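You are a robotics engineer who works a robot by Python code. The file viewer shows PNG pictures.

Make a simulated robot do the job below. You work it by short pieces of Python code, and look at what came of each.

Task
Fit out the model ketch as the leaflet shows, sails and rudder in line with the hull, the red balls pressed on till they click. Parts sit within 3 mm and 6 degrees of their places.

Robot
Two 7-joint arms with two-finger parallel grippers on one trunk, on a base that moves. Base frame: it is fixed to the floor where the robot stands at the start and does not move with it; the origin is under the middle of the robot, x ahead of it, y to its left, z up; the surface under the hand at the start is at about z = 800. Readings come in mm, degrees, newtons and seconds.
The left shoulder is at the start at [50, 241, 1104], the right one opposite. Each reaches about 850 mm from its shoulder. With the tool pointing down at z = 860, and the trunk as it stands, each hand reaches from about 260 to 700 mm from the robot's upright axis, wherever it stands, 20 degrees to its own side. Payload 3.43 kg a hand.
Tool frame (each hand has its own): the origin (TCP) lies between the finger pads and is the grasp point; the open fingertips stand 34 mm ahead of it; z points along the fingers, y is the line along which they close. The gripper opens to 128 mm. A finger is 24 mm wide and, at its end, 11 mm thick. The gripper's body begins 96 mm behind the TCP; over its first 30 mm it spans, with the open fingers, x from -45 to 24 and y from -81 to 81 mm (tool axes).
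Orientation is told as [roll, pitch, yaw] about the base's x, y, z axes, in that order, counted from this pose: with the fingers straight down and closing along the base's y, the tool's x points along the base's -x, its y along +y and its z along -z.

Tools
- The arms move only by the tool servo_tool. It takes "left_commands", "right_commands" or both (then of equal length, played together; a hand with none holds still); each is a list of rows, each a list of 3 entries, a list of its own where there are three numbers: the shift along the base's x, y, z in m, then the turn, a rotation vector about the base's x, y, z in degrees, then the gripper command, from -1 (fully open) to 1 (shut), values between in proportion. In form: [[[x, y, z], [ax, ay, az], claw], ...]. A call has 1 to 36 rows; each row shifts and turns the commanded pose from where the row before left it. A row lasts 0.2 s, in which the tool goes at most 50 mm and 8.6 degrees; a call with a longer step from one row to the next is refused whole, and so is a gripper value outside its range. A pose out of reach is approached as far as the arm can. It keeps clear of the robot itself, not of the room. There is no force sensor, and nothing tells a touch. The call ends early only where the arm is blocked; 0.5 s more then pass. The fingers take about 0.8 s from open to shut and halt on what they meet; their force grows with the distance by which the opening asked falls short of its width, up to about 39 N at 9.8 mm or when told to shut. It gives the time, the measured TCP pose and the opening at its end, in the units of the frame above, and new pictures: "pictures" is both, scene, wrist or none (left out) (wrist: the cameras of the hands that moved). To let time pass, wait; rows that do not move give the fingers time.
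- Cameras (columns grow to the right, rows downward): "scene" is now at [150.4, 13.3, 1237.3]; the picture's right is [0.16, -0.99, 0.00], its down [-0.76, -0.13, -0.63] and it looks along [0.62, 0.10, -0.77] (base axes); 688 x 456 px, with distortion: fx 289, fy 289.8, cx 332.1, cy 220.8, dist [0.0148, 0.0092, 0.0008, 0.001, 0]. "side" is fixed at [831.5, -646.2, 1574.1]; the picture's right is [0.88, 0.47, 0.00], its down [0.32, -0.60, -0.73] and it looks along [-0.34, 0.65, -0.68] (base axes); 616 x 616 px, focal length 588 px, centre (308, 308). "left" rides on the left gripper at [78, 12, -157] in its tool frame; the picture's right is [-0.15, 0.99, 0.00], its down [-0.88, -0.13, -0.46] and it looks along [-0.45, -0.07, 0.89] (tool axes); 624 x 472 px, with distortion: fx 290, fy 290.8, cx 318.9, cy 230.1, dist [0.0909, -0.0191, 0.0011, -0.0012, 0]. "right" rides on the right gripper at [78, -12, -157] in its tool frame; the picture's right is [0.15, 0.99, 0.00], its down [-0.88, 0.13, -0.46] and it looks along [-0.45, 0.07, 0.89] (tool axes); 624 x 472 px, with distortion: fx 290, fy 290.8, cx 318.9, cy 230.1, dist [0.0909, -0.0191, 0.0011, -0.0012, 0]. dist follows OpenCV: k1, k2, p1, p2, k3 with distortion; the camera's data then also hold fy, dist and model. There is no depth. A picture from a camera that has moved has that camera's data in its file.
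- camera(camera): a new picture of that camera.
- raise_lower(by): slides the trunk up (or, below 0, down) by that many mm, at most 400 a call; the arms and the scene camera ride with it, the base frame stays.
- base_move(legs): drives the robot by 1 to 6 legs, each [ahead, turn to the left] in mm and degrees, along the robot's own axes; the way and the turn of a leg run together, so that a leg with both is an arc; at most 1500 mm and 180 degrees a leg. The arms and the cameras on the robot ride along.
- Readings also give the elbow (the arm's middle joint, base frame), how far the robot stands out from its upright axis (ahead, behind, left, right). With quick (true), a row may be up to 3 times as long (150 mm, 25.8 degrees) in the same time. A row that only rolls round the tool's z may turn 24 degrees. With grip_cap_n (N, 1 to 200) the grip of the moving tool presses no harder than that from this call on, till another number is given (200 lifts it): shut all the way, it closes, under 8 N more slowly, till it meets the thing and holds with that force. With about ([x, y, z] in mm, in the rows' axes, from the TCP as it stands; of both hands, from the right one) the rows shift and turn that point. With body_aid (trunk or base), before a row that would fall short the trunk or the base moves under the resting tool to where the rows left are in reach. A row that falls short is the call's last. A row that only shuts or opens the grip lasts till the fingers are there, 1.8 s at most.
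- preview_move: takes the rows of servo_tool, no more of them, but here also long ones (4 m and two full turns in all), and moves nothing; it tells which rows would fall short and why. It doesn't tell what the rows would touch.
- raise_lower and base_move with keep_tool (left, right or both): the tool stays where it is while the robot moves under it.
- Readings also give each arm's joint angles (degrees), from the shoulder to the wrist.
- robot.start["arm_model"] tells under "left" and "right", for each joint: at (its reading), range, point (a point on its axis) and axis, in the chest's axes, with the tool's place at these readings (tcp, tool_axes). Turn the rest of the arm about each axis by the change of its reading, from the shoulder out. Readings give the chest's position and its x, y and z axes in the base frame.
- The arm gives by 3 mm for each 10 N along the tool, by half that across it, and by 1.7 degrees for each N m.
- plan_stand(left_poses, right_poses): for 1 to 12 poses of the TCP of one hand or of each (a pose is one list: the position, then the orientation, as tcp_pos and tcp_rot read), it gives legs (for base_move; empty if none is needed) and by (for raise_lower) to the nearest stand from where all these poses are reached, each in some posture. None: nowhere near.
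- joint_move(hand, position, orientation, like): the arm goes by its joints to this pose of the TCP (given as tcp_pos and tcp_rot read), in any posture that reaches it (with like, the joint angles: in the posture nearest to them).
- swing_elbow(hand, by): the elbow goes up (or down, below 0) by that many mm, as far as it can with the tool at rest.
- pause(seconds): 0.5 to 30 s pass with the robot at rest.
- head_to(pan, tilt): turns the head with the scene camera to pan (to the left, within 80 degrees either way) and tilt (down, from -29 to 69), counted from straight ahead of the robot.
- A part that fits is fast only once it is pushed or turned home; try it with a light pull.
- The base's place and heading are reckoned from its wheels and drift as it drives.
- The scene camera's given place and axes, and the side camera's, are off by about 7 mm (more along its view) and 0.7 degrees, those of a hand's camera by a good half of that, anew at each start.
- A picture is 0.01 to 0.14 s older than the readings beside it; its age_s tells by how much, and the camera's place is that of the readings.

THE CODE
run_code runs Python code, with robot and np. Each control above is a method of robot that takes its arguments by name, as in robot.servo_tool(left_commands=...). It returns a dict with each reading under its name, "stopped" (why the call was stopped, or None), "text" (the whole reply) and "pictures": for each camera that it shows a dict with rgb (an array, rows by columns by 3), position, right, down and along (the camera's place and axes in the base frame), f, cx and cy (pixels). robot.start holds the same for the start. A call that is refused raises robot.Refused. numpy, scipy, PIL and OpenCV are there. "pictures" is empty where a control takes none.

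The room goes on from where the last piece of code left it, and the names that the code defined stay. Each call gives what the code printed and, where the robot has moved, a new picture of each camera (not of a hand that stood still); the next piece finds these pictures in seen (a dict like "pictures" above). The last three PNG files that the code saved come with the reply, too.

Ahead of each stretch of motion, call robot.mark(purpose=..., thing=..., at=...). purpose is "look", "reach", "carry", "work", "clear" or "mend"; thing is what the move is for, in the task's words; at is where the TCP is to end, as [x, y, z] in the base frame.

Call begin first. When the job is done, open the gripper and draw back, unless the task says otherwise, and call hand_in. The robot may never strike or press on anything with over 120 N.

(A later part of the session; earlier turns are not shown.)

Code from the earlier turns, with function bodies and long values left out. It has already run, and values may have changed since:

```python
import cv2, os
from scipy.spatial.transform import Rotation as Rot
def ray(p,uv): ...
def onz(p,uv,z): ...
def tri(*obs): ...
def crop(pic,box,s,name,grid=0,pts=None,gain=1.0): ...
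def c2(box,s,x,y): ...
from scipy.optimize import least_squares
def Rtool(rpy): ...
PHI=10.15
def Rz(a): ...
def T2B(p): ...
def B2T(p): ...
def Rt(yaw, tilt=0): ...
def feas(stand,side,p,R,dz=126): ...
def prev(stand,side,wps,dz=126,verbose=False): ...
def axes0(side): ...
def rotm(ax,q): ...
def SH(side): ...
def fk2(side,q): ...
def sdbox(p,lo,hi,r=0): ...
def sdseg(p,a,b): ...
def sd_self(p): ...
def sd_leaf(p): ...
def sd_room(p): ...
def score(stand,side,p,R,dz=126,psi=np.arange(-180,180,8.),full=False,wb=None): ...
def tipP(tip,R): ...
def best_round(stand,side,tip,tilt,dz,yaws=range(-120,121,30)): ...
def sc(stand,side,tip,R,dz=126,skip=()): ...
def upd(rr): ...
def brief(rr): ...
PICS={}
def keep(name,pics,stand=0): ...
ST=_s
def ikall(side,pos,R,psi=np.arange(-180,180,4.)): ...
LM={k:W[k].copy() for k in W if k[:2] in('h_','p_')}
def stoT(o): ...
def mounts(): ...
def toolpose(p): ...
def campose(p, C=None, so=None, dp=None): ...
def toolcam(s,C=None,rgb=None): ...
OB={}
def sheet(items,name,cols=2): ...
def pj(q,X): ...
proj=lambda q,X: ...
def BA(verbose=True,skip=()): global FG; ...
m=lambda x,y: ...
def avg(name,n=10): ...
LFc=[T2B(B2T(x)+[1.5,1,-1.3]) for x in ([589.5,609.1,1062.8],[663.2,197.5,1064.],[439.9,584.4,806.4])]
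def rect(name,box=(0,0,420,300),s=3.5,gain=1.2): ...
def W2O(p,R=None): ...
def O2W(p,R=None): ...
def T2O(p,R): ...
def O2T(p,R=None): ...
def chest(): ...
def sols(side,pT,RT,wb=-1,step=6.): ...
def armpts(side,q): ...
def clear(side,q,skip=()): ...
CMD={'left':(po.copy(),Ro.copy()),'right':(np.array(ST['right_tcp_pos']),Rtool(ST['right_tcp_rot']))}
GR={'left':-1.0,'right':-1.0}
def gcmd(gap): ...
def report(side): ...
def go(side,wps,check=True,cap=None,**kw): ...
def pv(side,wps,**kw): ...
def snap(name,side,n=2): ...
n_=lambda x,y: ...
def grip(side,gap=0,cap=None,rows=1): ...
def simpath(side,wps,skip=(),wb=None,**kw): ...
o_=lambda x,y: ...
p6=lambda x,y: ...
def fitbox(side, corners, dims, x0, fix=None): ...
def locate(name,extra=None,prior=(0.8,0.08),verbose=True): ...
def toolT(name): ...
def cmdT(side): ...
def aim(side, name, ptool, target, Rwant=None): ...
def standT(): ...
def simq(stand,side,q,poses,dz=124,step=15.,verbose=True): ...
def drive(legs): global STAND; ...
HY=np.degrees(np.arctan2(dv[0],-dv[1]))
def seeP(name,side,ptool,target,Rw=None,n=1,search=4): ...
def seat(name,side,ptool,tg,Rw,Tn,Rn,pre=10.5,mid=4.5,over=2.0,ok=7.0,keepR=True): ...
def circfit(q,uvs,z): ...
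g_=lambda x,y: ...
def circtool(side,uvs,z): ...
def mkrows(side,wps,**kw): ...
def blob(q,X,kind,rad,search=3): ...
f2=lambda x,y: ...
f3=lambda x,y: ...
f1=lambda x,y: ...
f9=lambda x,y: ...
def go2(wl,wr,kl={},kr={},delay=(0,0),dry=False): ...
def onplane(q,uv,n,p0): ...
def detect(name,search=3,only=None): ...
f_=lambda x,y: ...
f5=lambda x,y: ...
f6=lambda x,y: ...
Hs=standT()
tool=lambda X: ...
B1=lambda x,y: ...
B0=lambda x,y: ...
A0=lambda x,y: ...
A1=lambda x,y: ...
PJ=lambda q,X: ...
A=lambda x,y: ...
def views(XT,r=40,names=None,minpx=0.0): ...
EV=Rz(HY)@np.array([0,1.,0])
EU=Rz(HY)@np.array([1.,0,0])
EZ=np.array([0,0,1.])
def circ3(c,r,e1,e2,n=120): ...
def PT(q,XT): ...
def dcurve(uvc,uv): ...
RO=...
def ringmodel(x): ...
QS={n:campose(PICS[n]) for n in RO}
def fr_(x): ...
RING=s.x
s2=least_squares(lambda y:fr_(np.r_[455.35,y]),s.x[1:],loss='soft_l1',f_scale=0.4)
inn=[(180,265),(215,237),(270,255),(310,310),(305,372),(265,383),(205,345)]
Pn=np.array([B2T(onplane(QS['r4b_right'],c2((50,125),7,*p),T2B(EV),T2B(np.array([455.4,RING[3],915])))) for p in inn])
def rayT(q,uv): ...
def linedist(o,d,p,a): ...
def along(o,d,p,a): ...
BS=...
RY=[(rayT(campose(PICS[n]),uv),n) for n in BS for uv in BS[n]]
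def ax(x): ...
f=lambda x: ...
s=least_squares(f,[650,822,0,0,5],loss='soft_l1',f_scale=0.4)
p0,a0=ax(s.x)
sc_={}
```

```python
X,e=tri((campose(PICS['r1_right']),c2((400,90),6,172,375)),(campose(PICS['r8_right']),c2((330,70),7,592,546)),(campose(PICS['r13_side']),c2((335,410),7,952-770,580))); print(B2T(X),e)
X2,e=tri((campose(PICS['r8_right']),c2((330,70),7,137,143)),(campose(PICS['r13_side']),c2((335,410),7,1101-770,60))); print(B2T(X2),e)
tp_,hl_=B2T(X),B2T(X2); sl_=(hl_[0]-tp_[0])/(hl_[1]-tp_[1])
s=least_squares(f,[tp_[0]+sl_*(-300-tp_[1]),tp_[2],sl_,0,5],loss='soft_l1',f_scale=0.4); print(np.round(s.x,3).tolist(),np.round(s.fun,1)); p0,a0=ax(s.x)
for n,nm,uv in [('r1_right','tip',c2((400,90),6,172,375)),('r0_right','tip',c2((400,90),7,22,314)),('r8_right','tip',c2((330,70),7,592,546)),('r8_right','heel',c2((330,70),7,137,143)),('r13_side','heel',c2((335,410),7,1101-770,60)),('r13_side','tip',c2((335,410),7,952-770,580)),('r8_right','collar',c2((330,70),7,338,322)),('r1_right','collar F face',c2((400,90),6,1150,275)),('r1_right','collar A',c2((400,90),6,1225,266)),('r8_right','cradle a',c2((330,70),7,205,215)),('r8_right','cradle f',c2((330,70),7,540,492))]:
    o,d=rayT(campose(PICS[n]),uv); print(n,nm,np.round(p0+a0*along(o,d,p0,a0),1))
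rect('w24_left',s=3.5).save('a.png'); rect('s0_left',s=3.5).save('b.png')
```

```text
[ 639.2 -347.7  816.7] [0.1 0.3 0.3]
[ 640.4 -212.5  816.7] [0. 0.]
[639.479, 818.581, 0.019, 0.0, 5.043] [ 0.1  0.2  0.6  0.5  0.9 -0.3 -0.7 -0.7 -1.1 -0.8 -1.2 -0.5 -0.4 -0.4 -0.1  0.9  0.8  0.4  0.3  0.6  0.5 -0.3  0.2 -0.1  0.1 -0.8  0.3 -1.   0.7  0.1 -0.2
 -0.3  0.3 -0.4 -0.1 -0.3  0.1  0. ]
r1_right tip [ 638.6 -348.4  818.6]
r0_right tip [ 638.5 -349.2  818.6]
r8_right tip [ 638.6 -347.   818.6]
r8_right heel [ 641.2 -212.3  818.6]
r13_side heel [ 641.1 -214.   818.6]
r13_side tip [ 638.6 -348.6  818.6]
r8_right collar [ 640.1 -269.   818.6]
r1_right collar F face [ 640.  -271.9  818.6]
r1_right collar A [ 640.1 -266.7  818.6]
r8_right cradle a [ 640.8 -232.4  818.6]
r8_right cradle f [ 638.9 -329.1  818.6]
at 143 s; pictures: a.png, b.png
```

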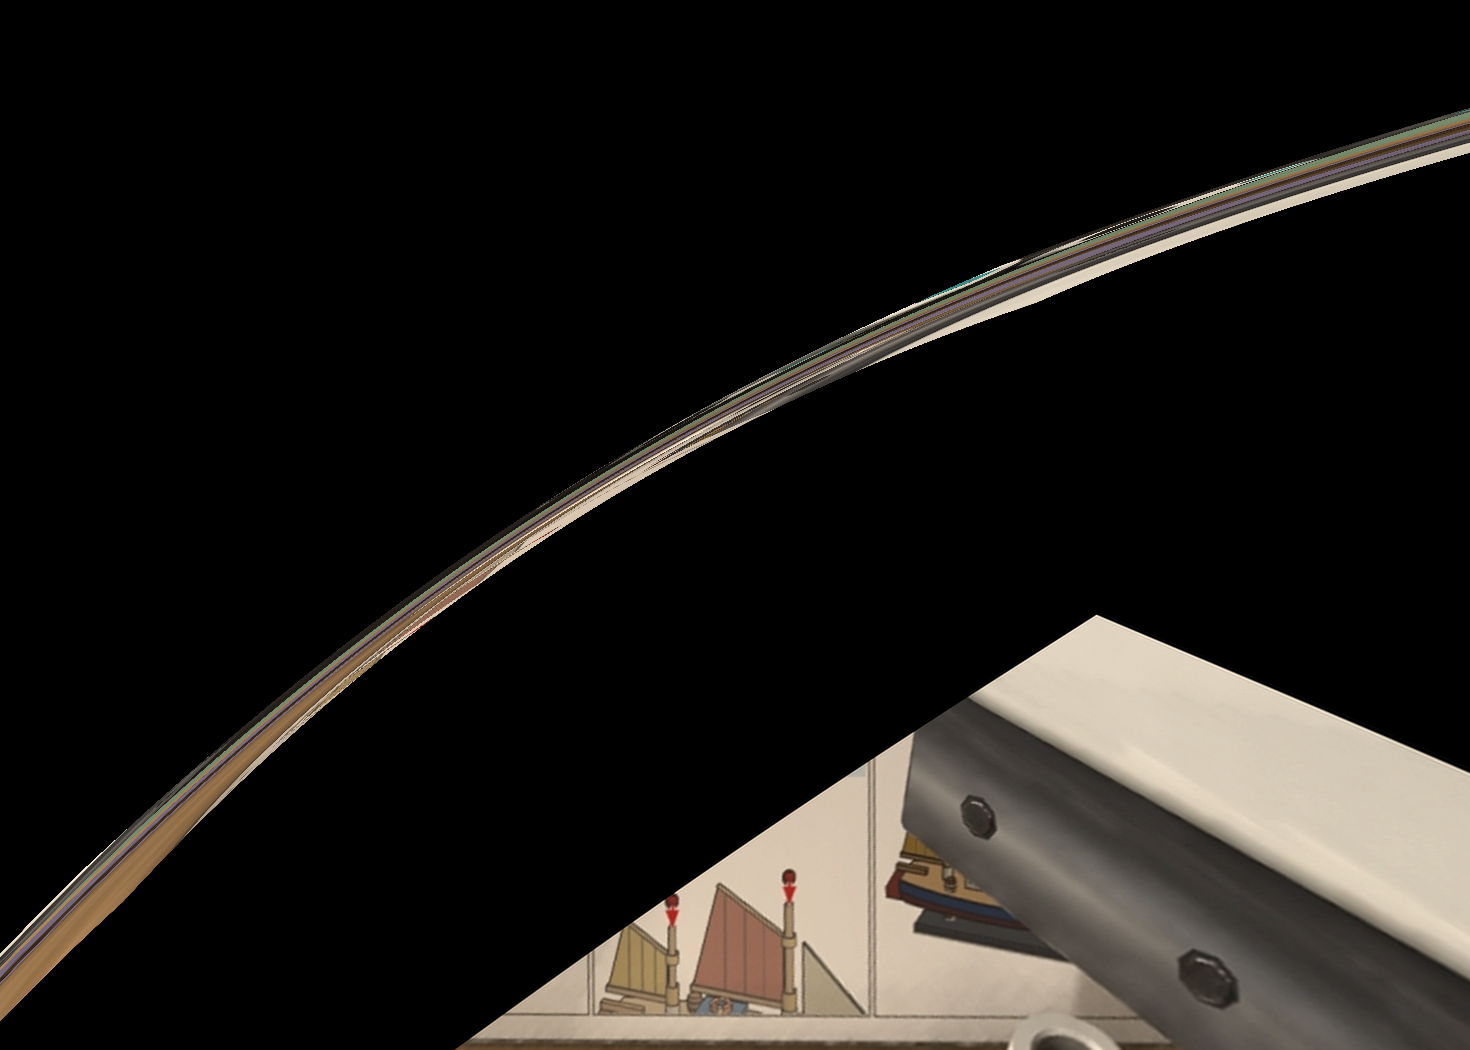

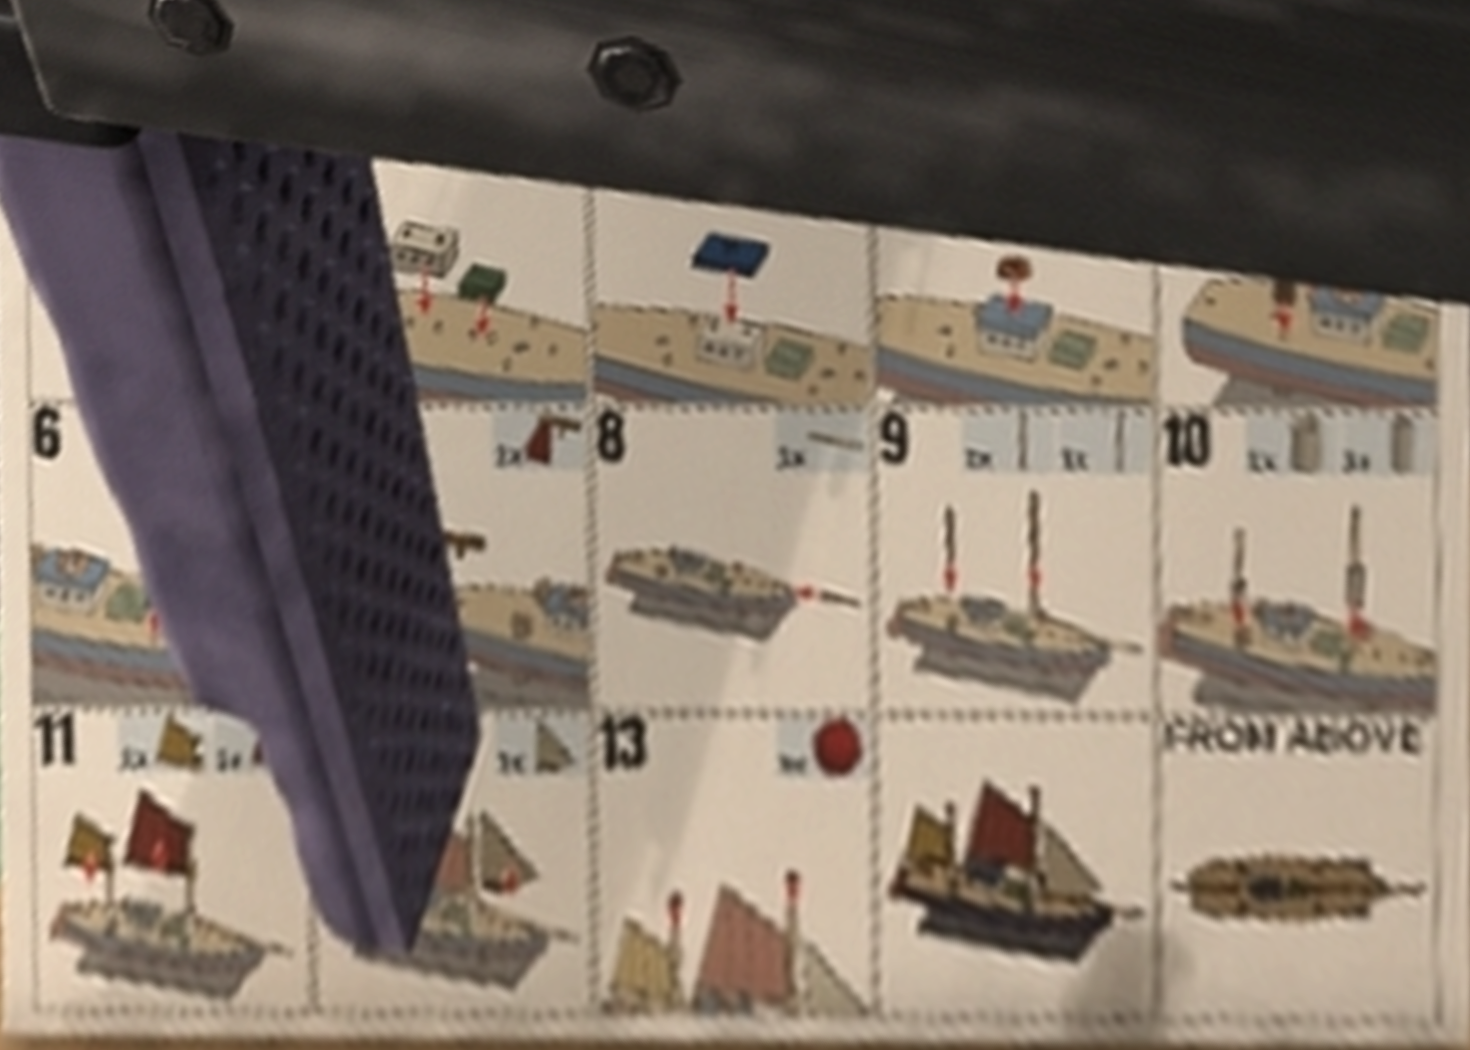

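```python
Rb=Rt(-90-0.7)
Tc,Rc_=cmdT('right')
wr=[(Tc+[0,0,60],Rc_),(np.array([590,-240,1005.]),Rb),(np.array([639.2,-298.5,930.]),Rb),(np.array([639.2,-298.5,872.]),Rb)]
simpath('right',wr,skip=('hull',)); pv('right',wr+[(np.array([639.2,-298.5,843.]),Rb),(np.array([639.2,-298.5,900.]),Rb),(np.array([560,-520,960.]),Rb),(np.array([455.8,-560,943.]),Rb),(np.array([455.5,-490,943.]),Rb)],v=50)
print([round(score(Hs,'right',p,Rb,wb=1)) for p in [(639,-298,845),(455,-560,943),(455,-494,943)]])
```

```text
[453.3 -65.2 960.1] [ 109.8  -15.4 -110.4   96.1  -72.1   64.7  -17.4] leaf 185
[ 476.1  -94.2 1001.4] [ 112.1   -9.9 -107.2   94.2  -68.7   69.7  -24.3] leaf 206
[ 523.8 -155.3 1002.9] [ 108.6   -4.  -108.6   86.5  -69.6   72.8  -36.4] main 191
[ 571.6 -216.4 1004.4] [ 104.9   -1.2 -108.7   74.6  -70.2   76.5  -49.5] main 155
[ 611.9 -266.   971.7] [  98.7   -2.7 -110.6   59.8  -71.5   76.7  -61.6] main 103
[ 639.  -298.2  911.8] [  90.1   -7.5 -113.9   42.6  -71.9   74.2  -72.7] main 44
[ 639.2 -298.5  875.1] [  85.8   -9.4 -115.6   38.3  -72.5   71.6  -74.6] main 34
[ 639.2 -298.5  872. ] [  85.5   -9.6 -115.7   37.8  -72.5   71.3  -74.8] main 34
21 every row is in reach
[22, 115, 114]
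at 143 s; pictures: scene, side
```

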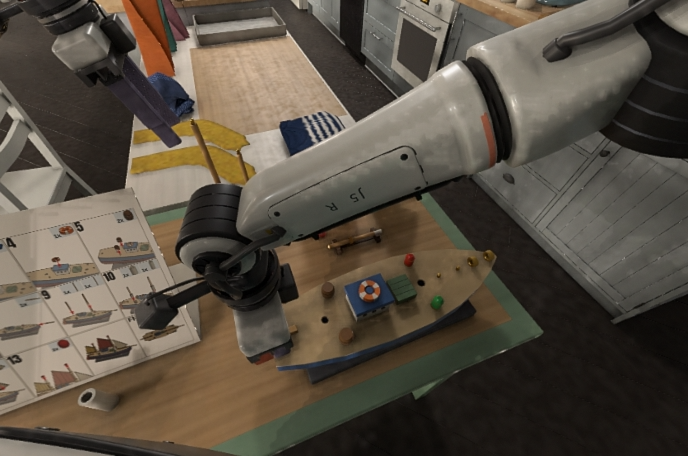

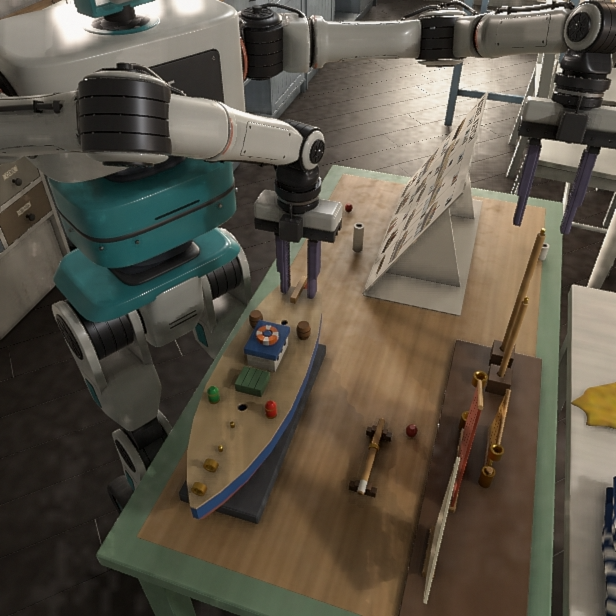

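```python
robot.mark(purpose='reach',thing='bowsprit',at=W2O(T2B(np.array([639.6,-297,845.5]))).tolist())
go('right',wr,gap=32,gspan=(0.3,1),blend=18)
snap('b1','right',4); snap('b1','side',4)
crop(PICS['b1_right'],(240,40,420,310),4,'a.png',gain=1.3)
```

```text
right t 146.6 T [ 639.8 -297.4  872.5] err [0.6 1.  0.5] [0.2, -0.1, 0.01] gap 32.1 q [85.2, -9.3, -114.7, 38.3, -73.6, 71.4, -74.4] elb [ 357.3 -350.4 1197.8] chest z 1230.5
at 147 s; pictures: scene, right, side, a.png
```

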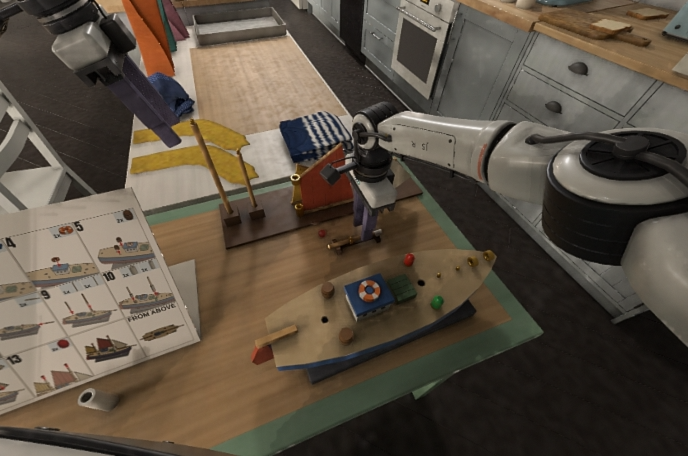

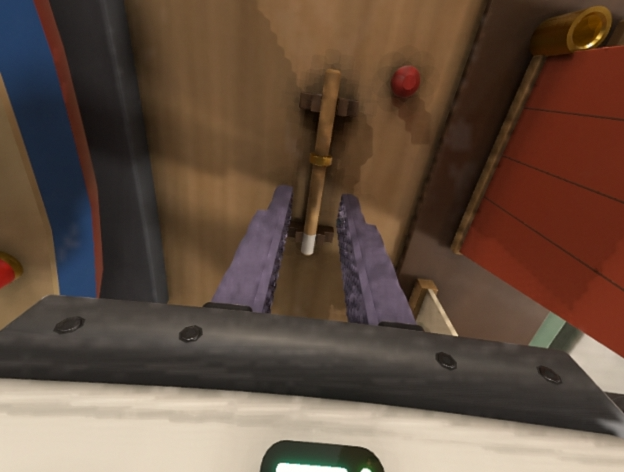

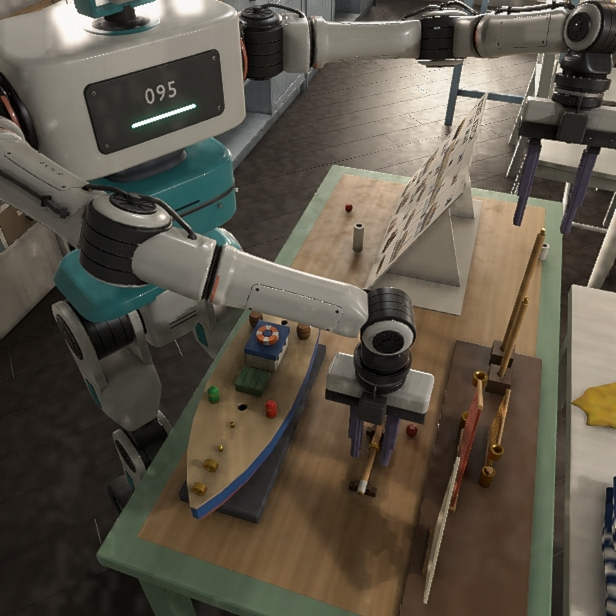

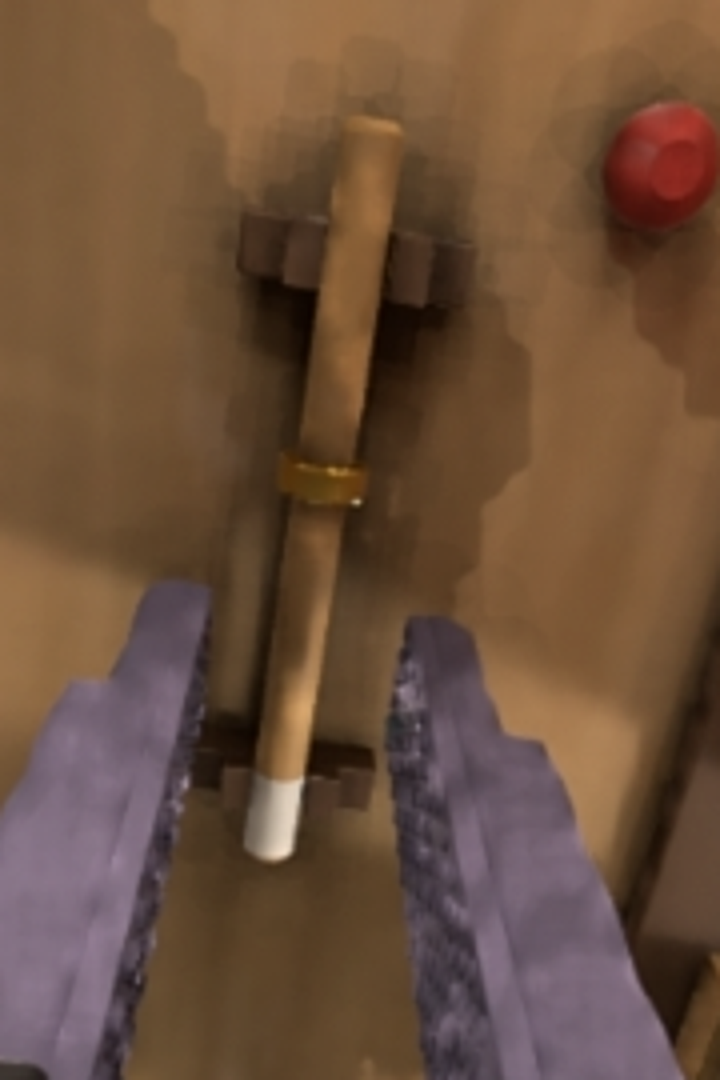

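```python
B_=lambda x,y:c2((240,40),4,x,y)
BS['b1_right']=[B_(*p) for p in [(341,150),(403,152),(323,260),(387,262),(304,400),(364,402),(286,540),(341,542),(268,690),(317,692),(253,790),(303,792),(246,840),(296,842)]]
RY=[(rayT(campose(PICS[n]),uv),n) for n in BS for uv in BS[n]]
s=least_squares(f,s.x,loss='soft_l1',f_scale=0.4); print(np.round(s.x,3).tolist(),np.round(s.fun,1)); p0,a0=ax(s.x)
T,R=toolT('b1_right'); print(T,T-cmdT('right')[0])
for nm,uv in [('heel',B_(374,117)),('collar',B_(323,478)),('white',B_(279,770)),('tip',B_(270,846))]:
    X=B2T(onz(campose(PICS['b1_right']),uv,817.8)); print(nm,np.round(X,1),np.round(R.T@(X-T),1))
```

```text
[639.602, 818.257, 0.014, 0.0, 5.04] [ 0.4  0.3  0.6  0.4  0.7 -0.5 -0.7 -0.7 -0.9 -0.6 -1.1 -0.5 -0.5 -0.7 -0.4  0.8  0.6  0.4  0.5  0.9  0.8 -0.5  0.   0.1  0.3 -0.7  0.2 -1.   0.8  0.2 -0.2
 -0.1  0.2 -0.3 -0.1 -0.3  0.2 -0.4 -0.2  0.3  0.1  0.4 -0.   0.2 -0.2 -0.5 -0.2 -0.1  0.3 -0.1  0.6  0.1]
[ 639.7 -297.9  873.2] [0.5 0.6 1.2]
heel [ 640.5 -214.9  817.8] [82.9 -0.3 55.7]
collar [ 639.9 -270.4  817.8] [27.3 -0.2 55.5]
white [ 638.9 -330.   817.8] [-32.3  -0.5  55.3]
tip [ 639.1 -348.2  817.8] [-50.4  -0.1  55.2]
at 147 s; pictures: none, as the robot has not moved
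```

```python
Tc,Rc_=cmdT('right')
go('right',[(Tc+[-0.1,0.3,-27.0],Rc_)],v=12,blend=0)
grip('right',0,cap=25)
snap('b2','right',4)
crop(PICS['b2_right'],(240,30,420,300),4,'a.png',gain=1.3)
```

```text
right t 147.5 T [ 639.5 -295.7  845.3] err [0.4 2.5 0.3] [0.3, -0.0, 0.01] gap 32.1 q [81.6, -10.9, -115.3, 34.3, -74.4, 69.7, -76.1] elb [ 358.6 -344.1 1177.2] chest z 1230.5
right t 148.9 T [ 639.5 -297.4  846. ] err [0.4 0.8 1. ] [0.09, -0.4, 0.0] gap 8.6 q [81.7, -10.7, -115.4, 34.8, -74.6, 69.4, -75.7] elb [ 358.4 -346.3 1178.6] chest z 1230.5
at 149 s; pictures: scene, right, side, a.png
```

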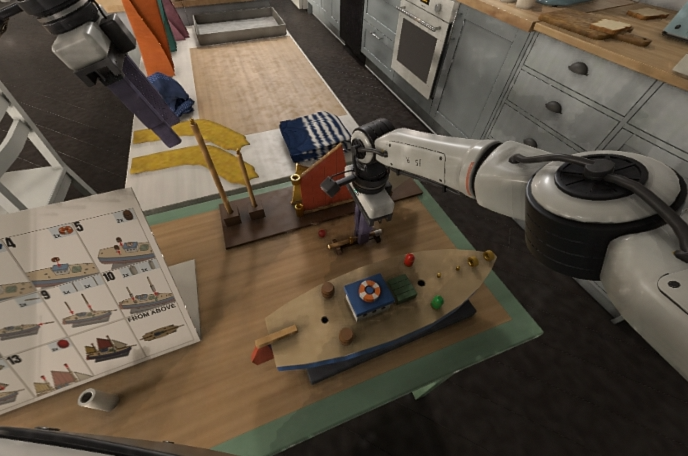

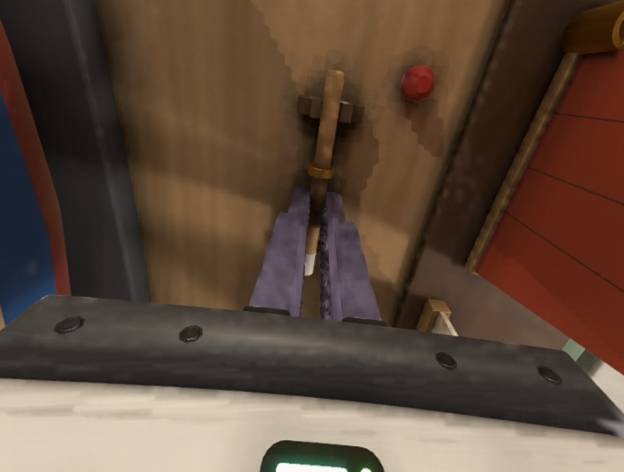

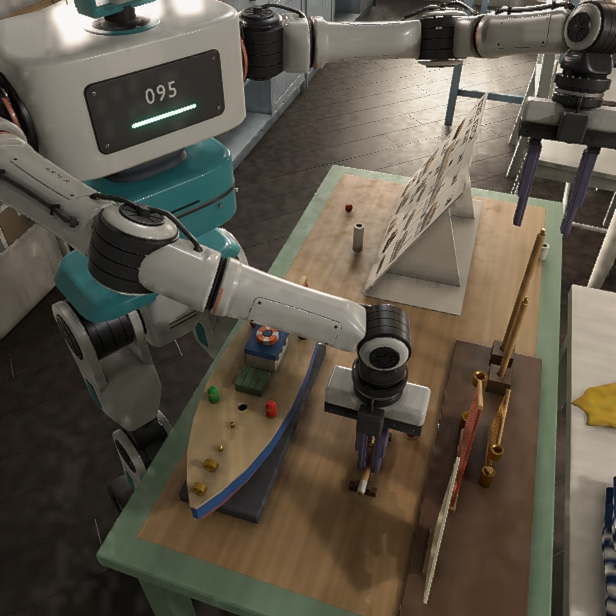

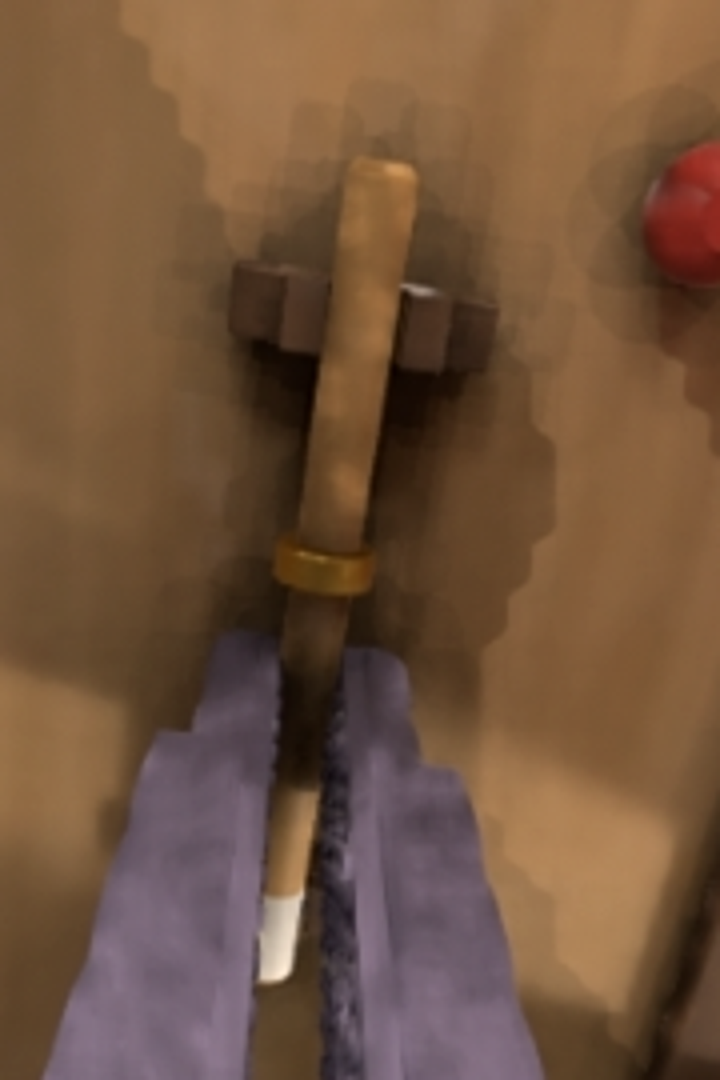

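```python
B_=lambda x,y:c2((240,30),4,x,y)
T,R=toolT('b2_right'); qq=campose(PICS['b2_right'])
for nm,uv in [('heel',B_(383,159)),('collar aft',B_(325,544)),('white',B_(285,888))]:
    X=B2T(onz(qq,uv,817.9)); print(nm,np.round(X,1),np.round(R.T@(X-T),1))
BS_heel=R.T@(B2T(onz(qq,B_(383,159),817.9))-T); BS_dir=R.T@(np.array([0.012,1,0])); BS_dir/=np.linalg.norm(BS_dir); print(BS_heel,np.round(BS_dir,4))
Rw=Rot.align_vectors([EV,EZ],[BS_dir,R.T@EZ],weights=[10,1])[0].as_matrix()
ringF=np.array([455.5,-463.3,914.8])
Tb=ringF-EV*9-Rw@BS_heel; print(Tb)
Tc,Rc_=cmdT('right')
wr=[(Tc+[0,0,40],Rc_),(np.array([600,-420,955.]),Rw),(Tb+[30,-8,28],Rw),(Tb+[-0.3,-1.5,12],Rw),(Tb+[-0.3,-1.5,-0.5],Rw)]
robot.mark(purpose='carry',thing='bowsprit',at=W2O(T2B(Tb+EV*63)).tolist())
go('right',wr,blend=15,v=36)
snap('b3','right',4); snap('b3','side',8); detect('b3_right',search=4); print(OB['b3_right'])
crop(PICS['b3_right'],(240,0,420,270),4,'a.png',gain=1.3,pts=PT(campose(PICS['b3_right']),[ringF,ringF+EV*35]))
crop(PICS['b3_side'],(140,450,240,570),8,'b.png',gain=1.3)
```

```text
heel [ 640.7 -214.9  817.9] [82.1 -0.2 28. ]
collar aft [ 639.9 -267.   817.9] [29.9 -0.4 27.9]
white [ 641.1 -330.7  817.9] [-33.7   1.6  27.7]
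[82.1 -0.2 28. ] [1. 0. 0.]
[ 456.  -554.5  942.6]
right t 152.2 T [ 456.1 -554.8  942.2] err [0.5 1.1 0.1] [0.14, -0.31, 0.08] gap 8.6 q [101.5, 42.4, -118.8, 79.9, -77.1, 70.6, -88.2] elb [ 167.1 -546.5 1271.7] chest z 1230.9
{}
at 152 s; pictures: scene, right, side, a.png, b.png
```

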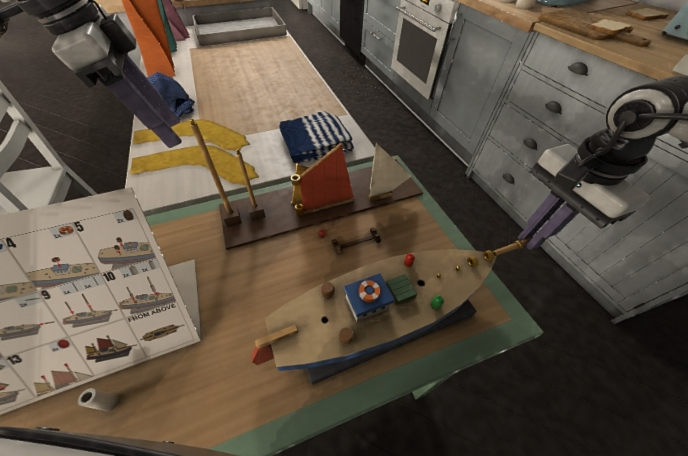

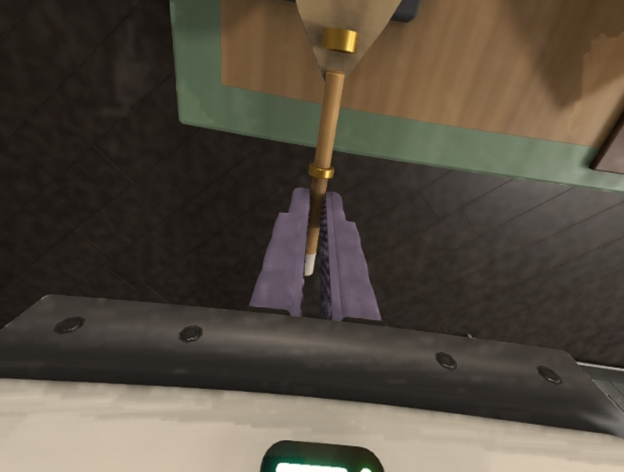

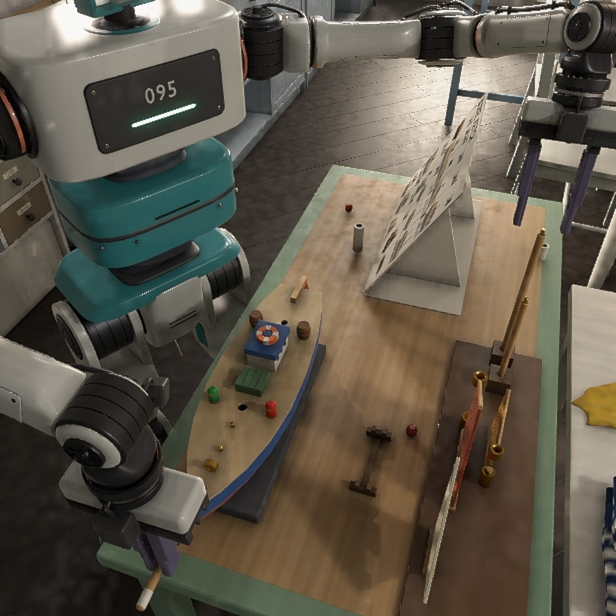

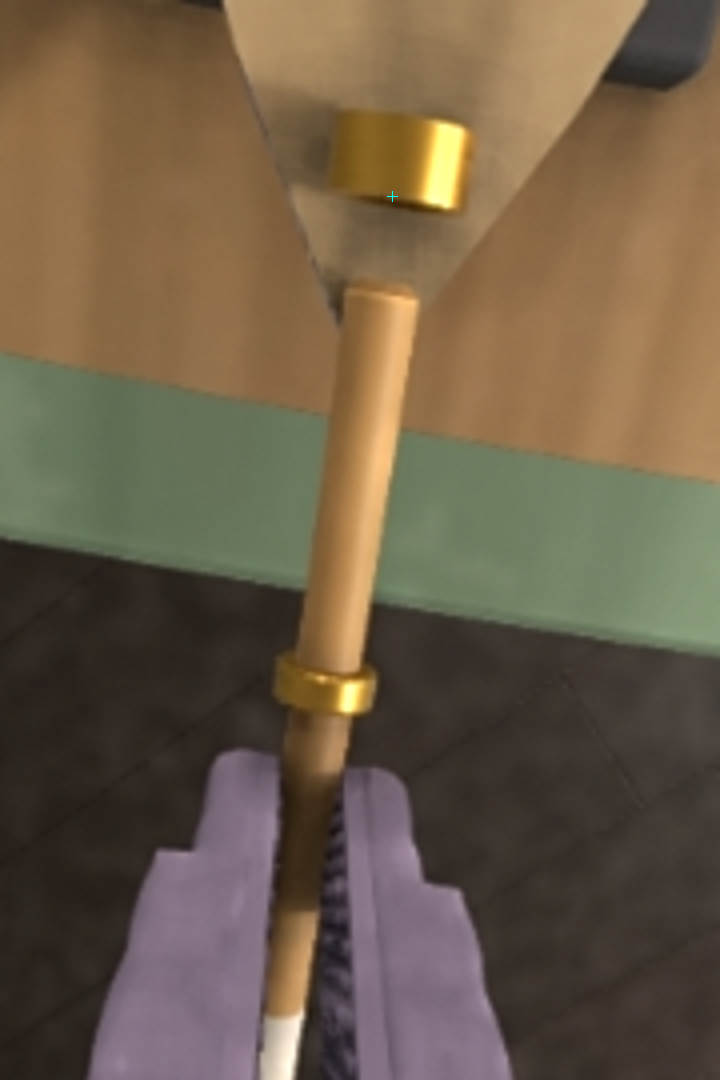

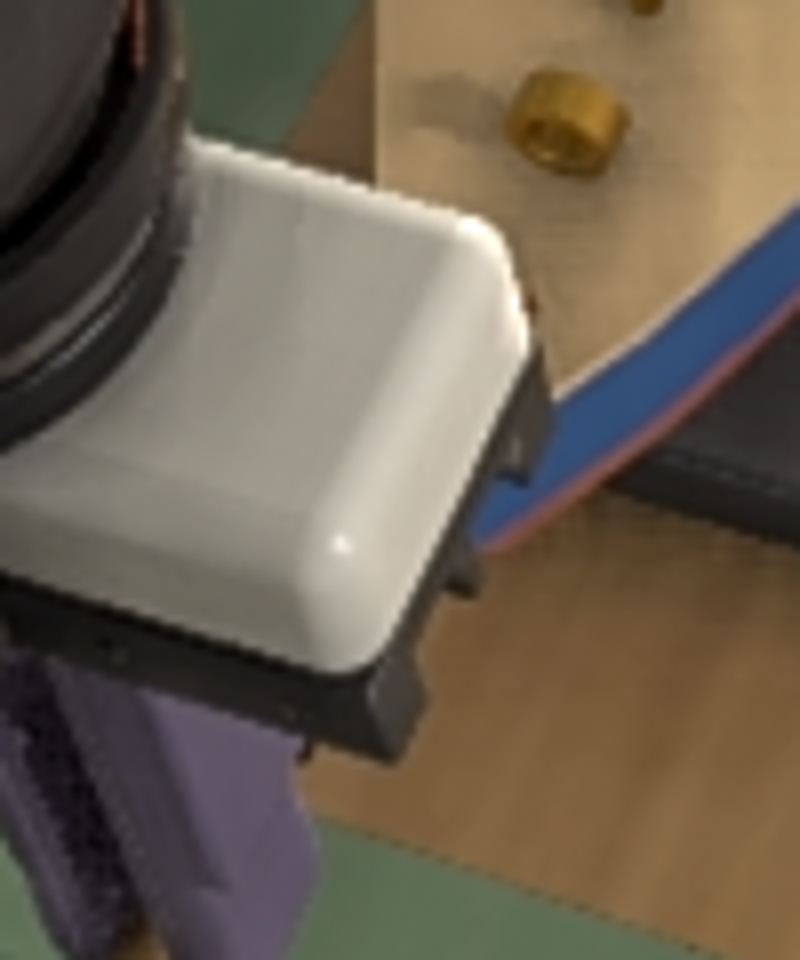

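```python
B_=lambda x,y:c2((240,0),4,x,y); q=toolcam('right')
T,R=toolT('b3_right'); print('heel kin',T+R@BS_heel,R@BS_dir)
rl=[onz(q,B_(*p),27.5) for p in [(331,150),(471,165)]]; print('ring in tool',np.round(np.mean(rl,0),2),np.linalg.norm(rl[0]-rl[1]))
for a_,b_ in [((345,300),(419,305)),((325,450),(397,455)),((300,640),(363,645))]:
    rl=[onz(q,B_(*p),28) for p in (a_,b_)]; print('rod',np.round(np.mean(rl,0),2),np.linalg.norm(rl[0]-rl[1]))
snap('b3','scene',12); detect('b3_scene',search=4); print(OB['b3_scene'].keys()); qs=campose(PICS['b3_scene'])
crop(PICS['b3_scene'],(445,225,535,280),14,'a.png',gain=1.4,pts=PT(qs,[ringF+EV*4,ringF+EV*39,T+R@BS_heel,T+R@(BS_heel-BS_dir*54.5),B2T(LM['p_jib2'])]))
```

```text
heel kin [ 455.8 -472.4  914.8] [-0.  1.  0.]
ring in tool [95.3 -0.1 27.5] 18.077014742532267
rod [79.4  0.2 28. ] 10.0973016449018
rod [60.8  0.3 28. ] 10.432965286033324
rod [33.4  0.1 28. ] 9.883659810603884
dict_keys(['h_miz', 'h_main', 'p_jib1', 'p_jib2'])
at 152 s; pictures: a.png
```

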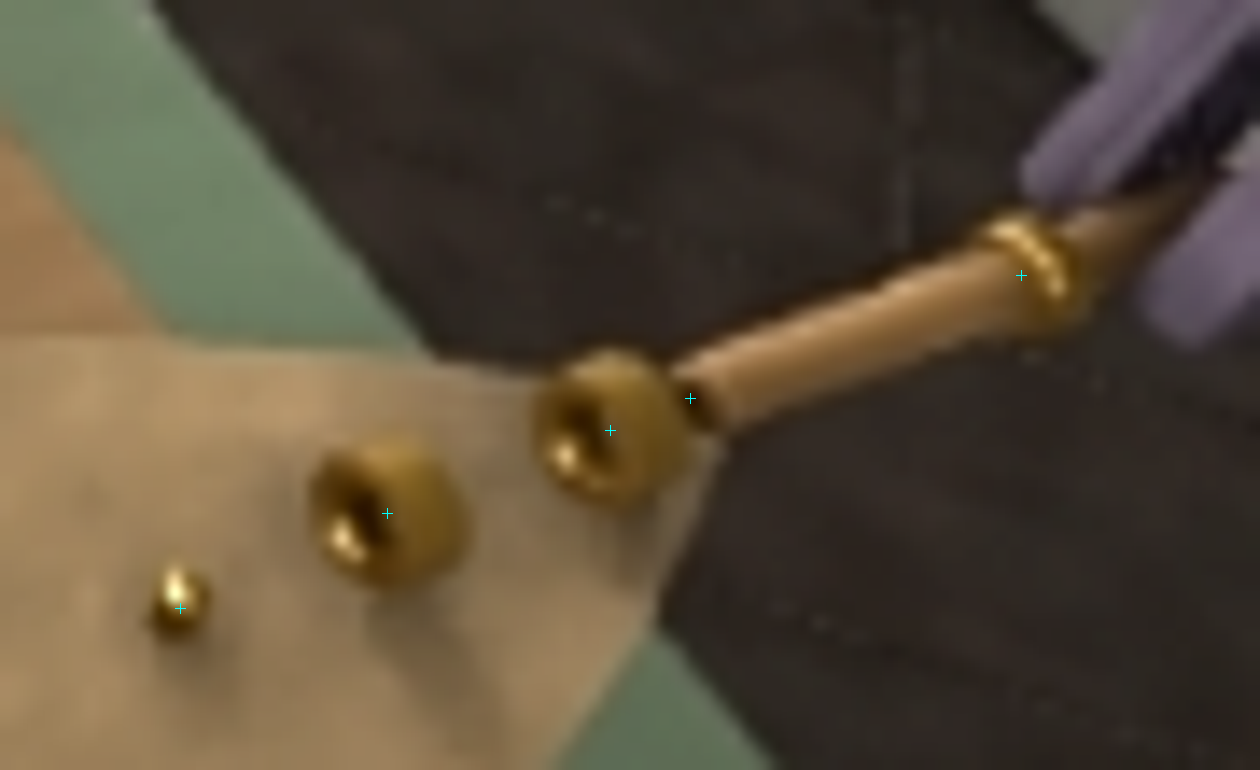

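```python
robot.mark(purpose='work',thing='bowsprit',at=W2O(T2B(Tb+EV*62)).tolist())
Tc,Rc_=cmdT('right'); Tb0=Tc+[-0.25,0,0]
go('right',[(Tb0+EV*5,Rc_),(Tb0+EV*17,Rc_)],v=3,blend=0)
snap('b4','right',3); snap('b4','scene',6)
T,R=toolT('b4_right'); print('heel kin',T+R@BS_heel,T-cmdT('right')[0])
crop(PICS['b4_right'],(240,0,420,270),4,'a.png',gain=1.3,pts=PT(campose(PICS['b4_right']),[ringF,ringF+EV*35]))
crop(PICS['b4_scene'],(445,225,535,280),14,'b.png',gain=1.4)
```

```text
right t 153.6 T [ 455.  -536.9  942.3] err [-0.3  2.1  0.2] [0.04, -0.31, 0.08] gap 8.6 q [102.0, 42.2, -118.8, 83.1, -77.9, 70.3, -84.8] elb [ 167.8 -545.9 1270.7] chest z 1230.9
heel kin [ 455.4 -455.1  914.7] [0.5 1.7 0.3]
at 154 s; pictures: scene, right, side, a.png, b.png
```

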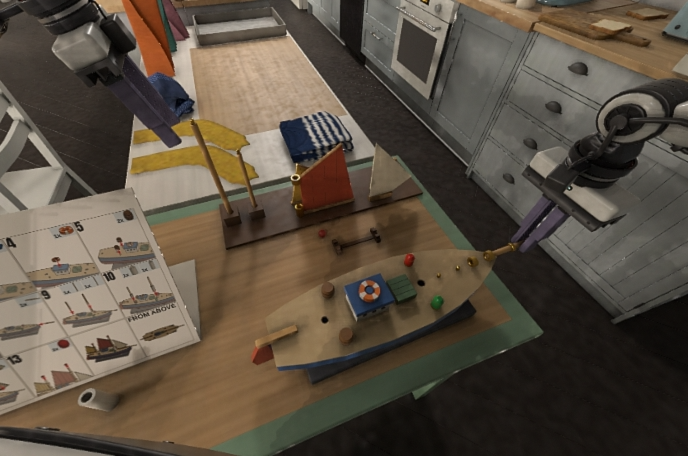

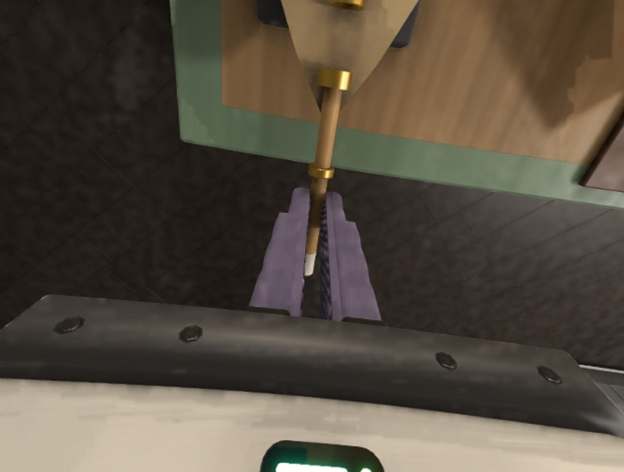

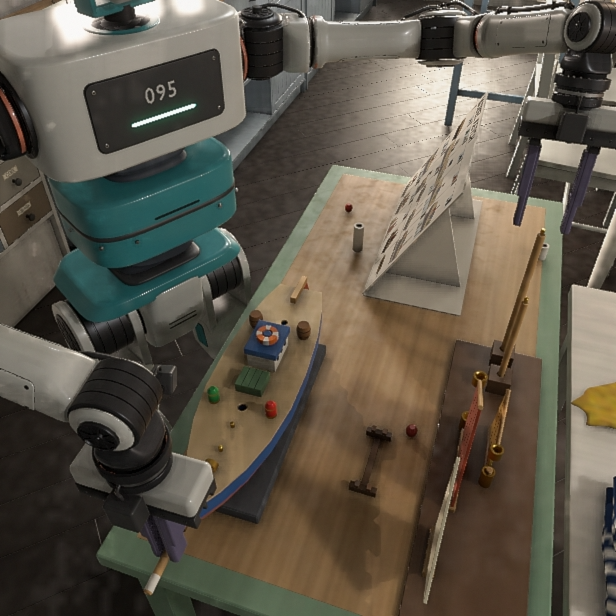

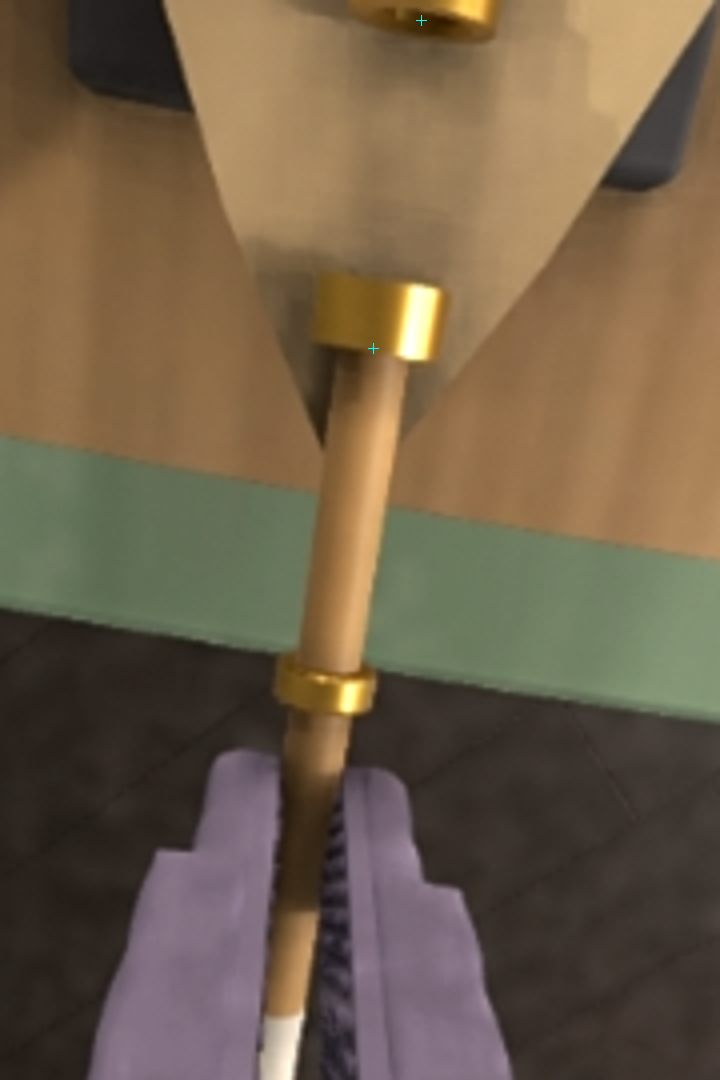

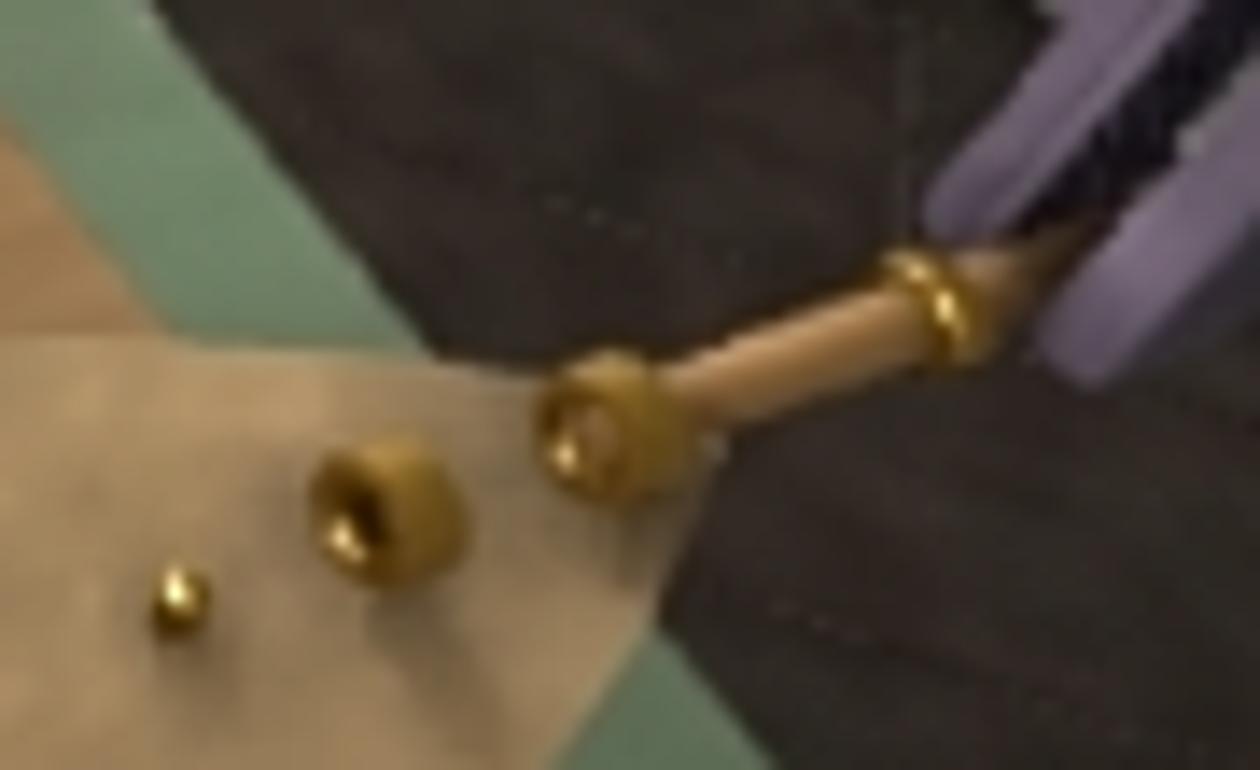

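```python
def steps(side,ds,R=None,cap=None):
    # rows of given table-frame shifts (mm), one per row
    Tc,Rc_=cmdT(side); p,Ro=CMD[side]; rows=[]; cur=Tc.copy()
    for d in ds:
        cur=cur+d; pn=T2O(cur,Rc_)[0]; rows.append([((pn-p)/1000).tolist(),[0.,0.,0.],float(GR[side])]); p=pn
    ex={} if cap is None else {'grip_cap_n':cap}
    rr=upd(robot.servo_tool(**{side+'_commands':rows},**ex))
    if rr['stopped']:
        print('STOPPED',rr['text']); CMD[side]=(np.array(ST[side+'_tcp_pos']),Rtool(ST[side+'_tcp_rot'])); return False
    CMD[side]=(p,Ro); report(side); return True
steps('right',[EV*k for k in (4,6,6,5,3,3,3,3)])
snap('b5','right',3); snap('b5','scene',6)
T,R=toolT('b5_right'); print('heel kin',T+R@BS_heel,T-cmdT('right')[0])
crop(PICS['b5_right'],(240,0,420,270),4,'a.png',gain=1.3,pts=PT(campose(PICS['b5_right']),[ringF,ringF+EV*35]))
crop(PICS['b5_scene'],(445,225,535,280),14,'b.png',gain=1.4)
```

```text
right t 155.7 T [ 454.9 -504.9  943.2] err [-0.3  1.1  1.1] [0.04, -0.31, 0.08] gap 8.6 q [103.9, 40.9, -120.4, 88.5, -78.1, 69.0, -78.8] elb [ 169.6 -543.1 1281.8] chest z 1230.5
heel kin [ 455.7 -422.3  915.4] [0.9 1.5 1. ]
at 156 s; pictures: scene, right, side, a.png, b.png
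```

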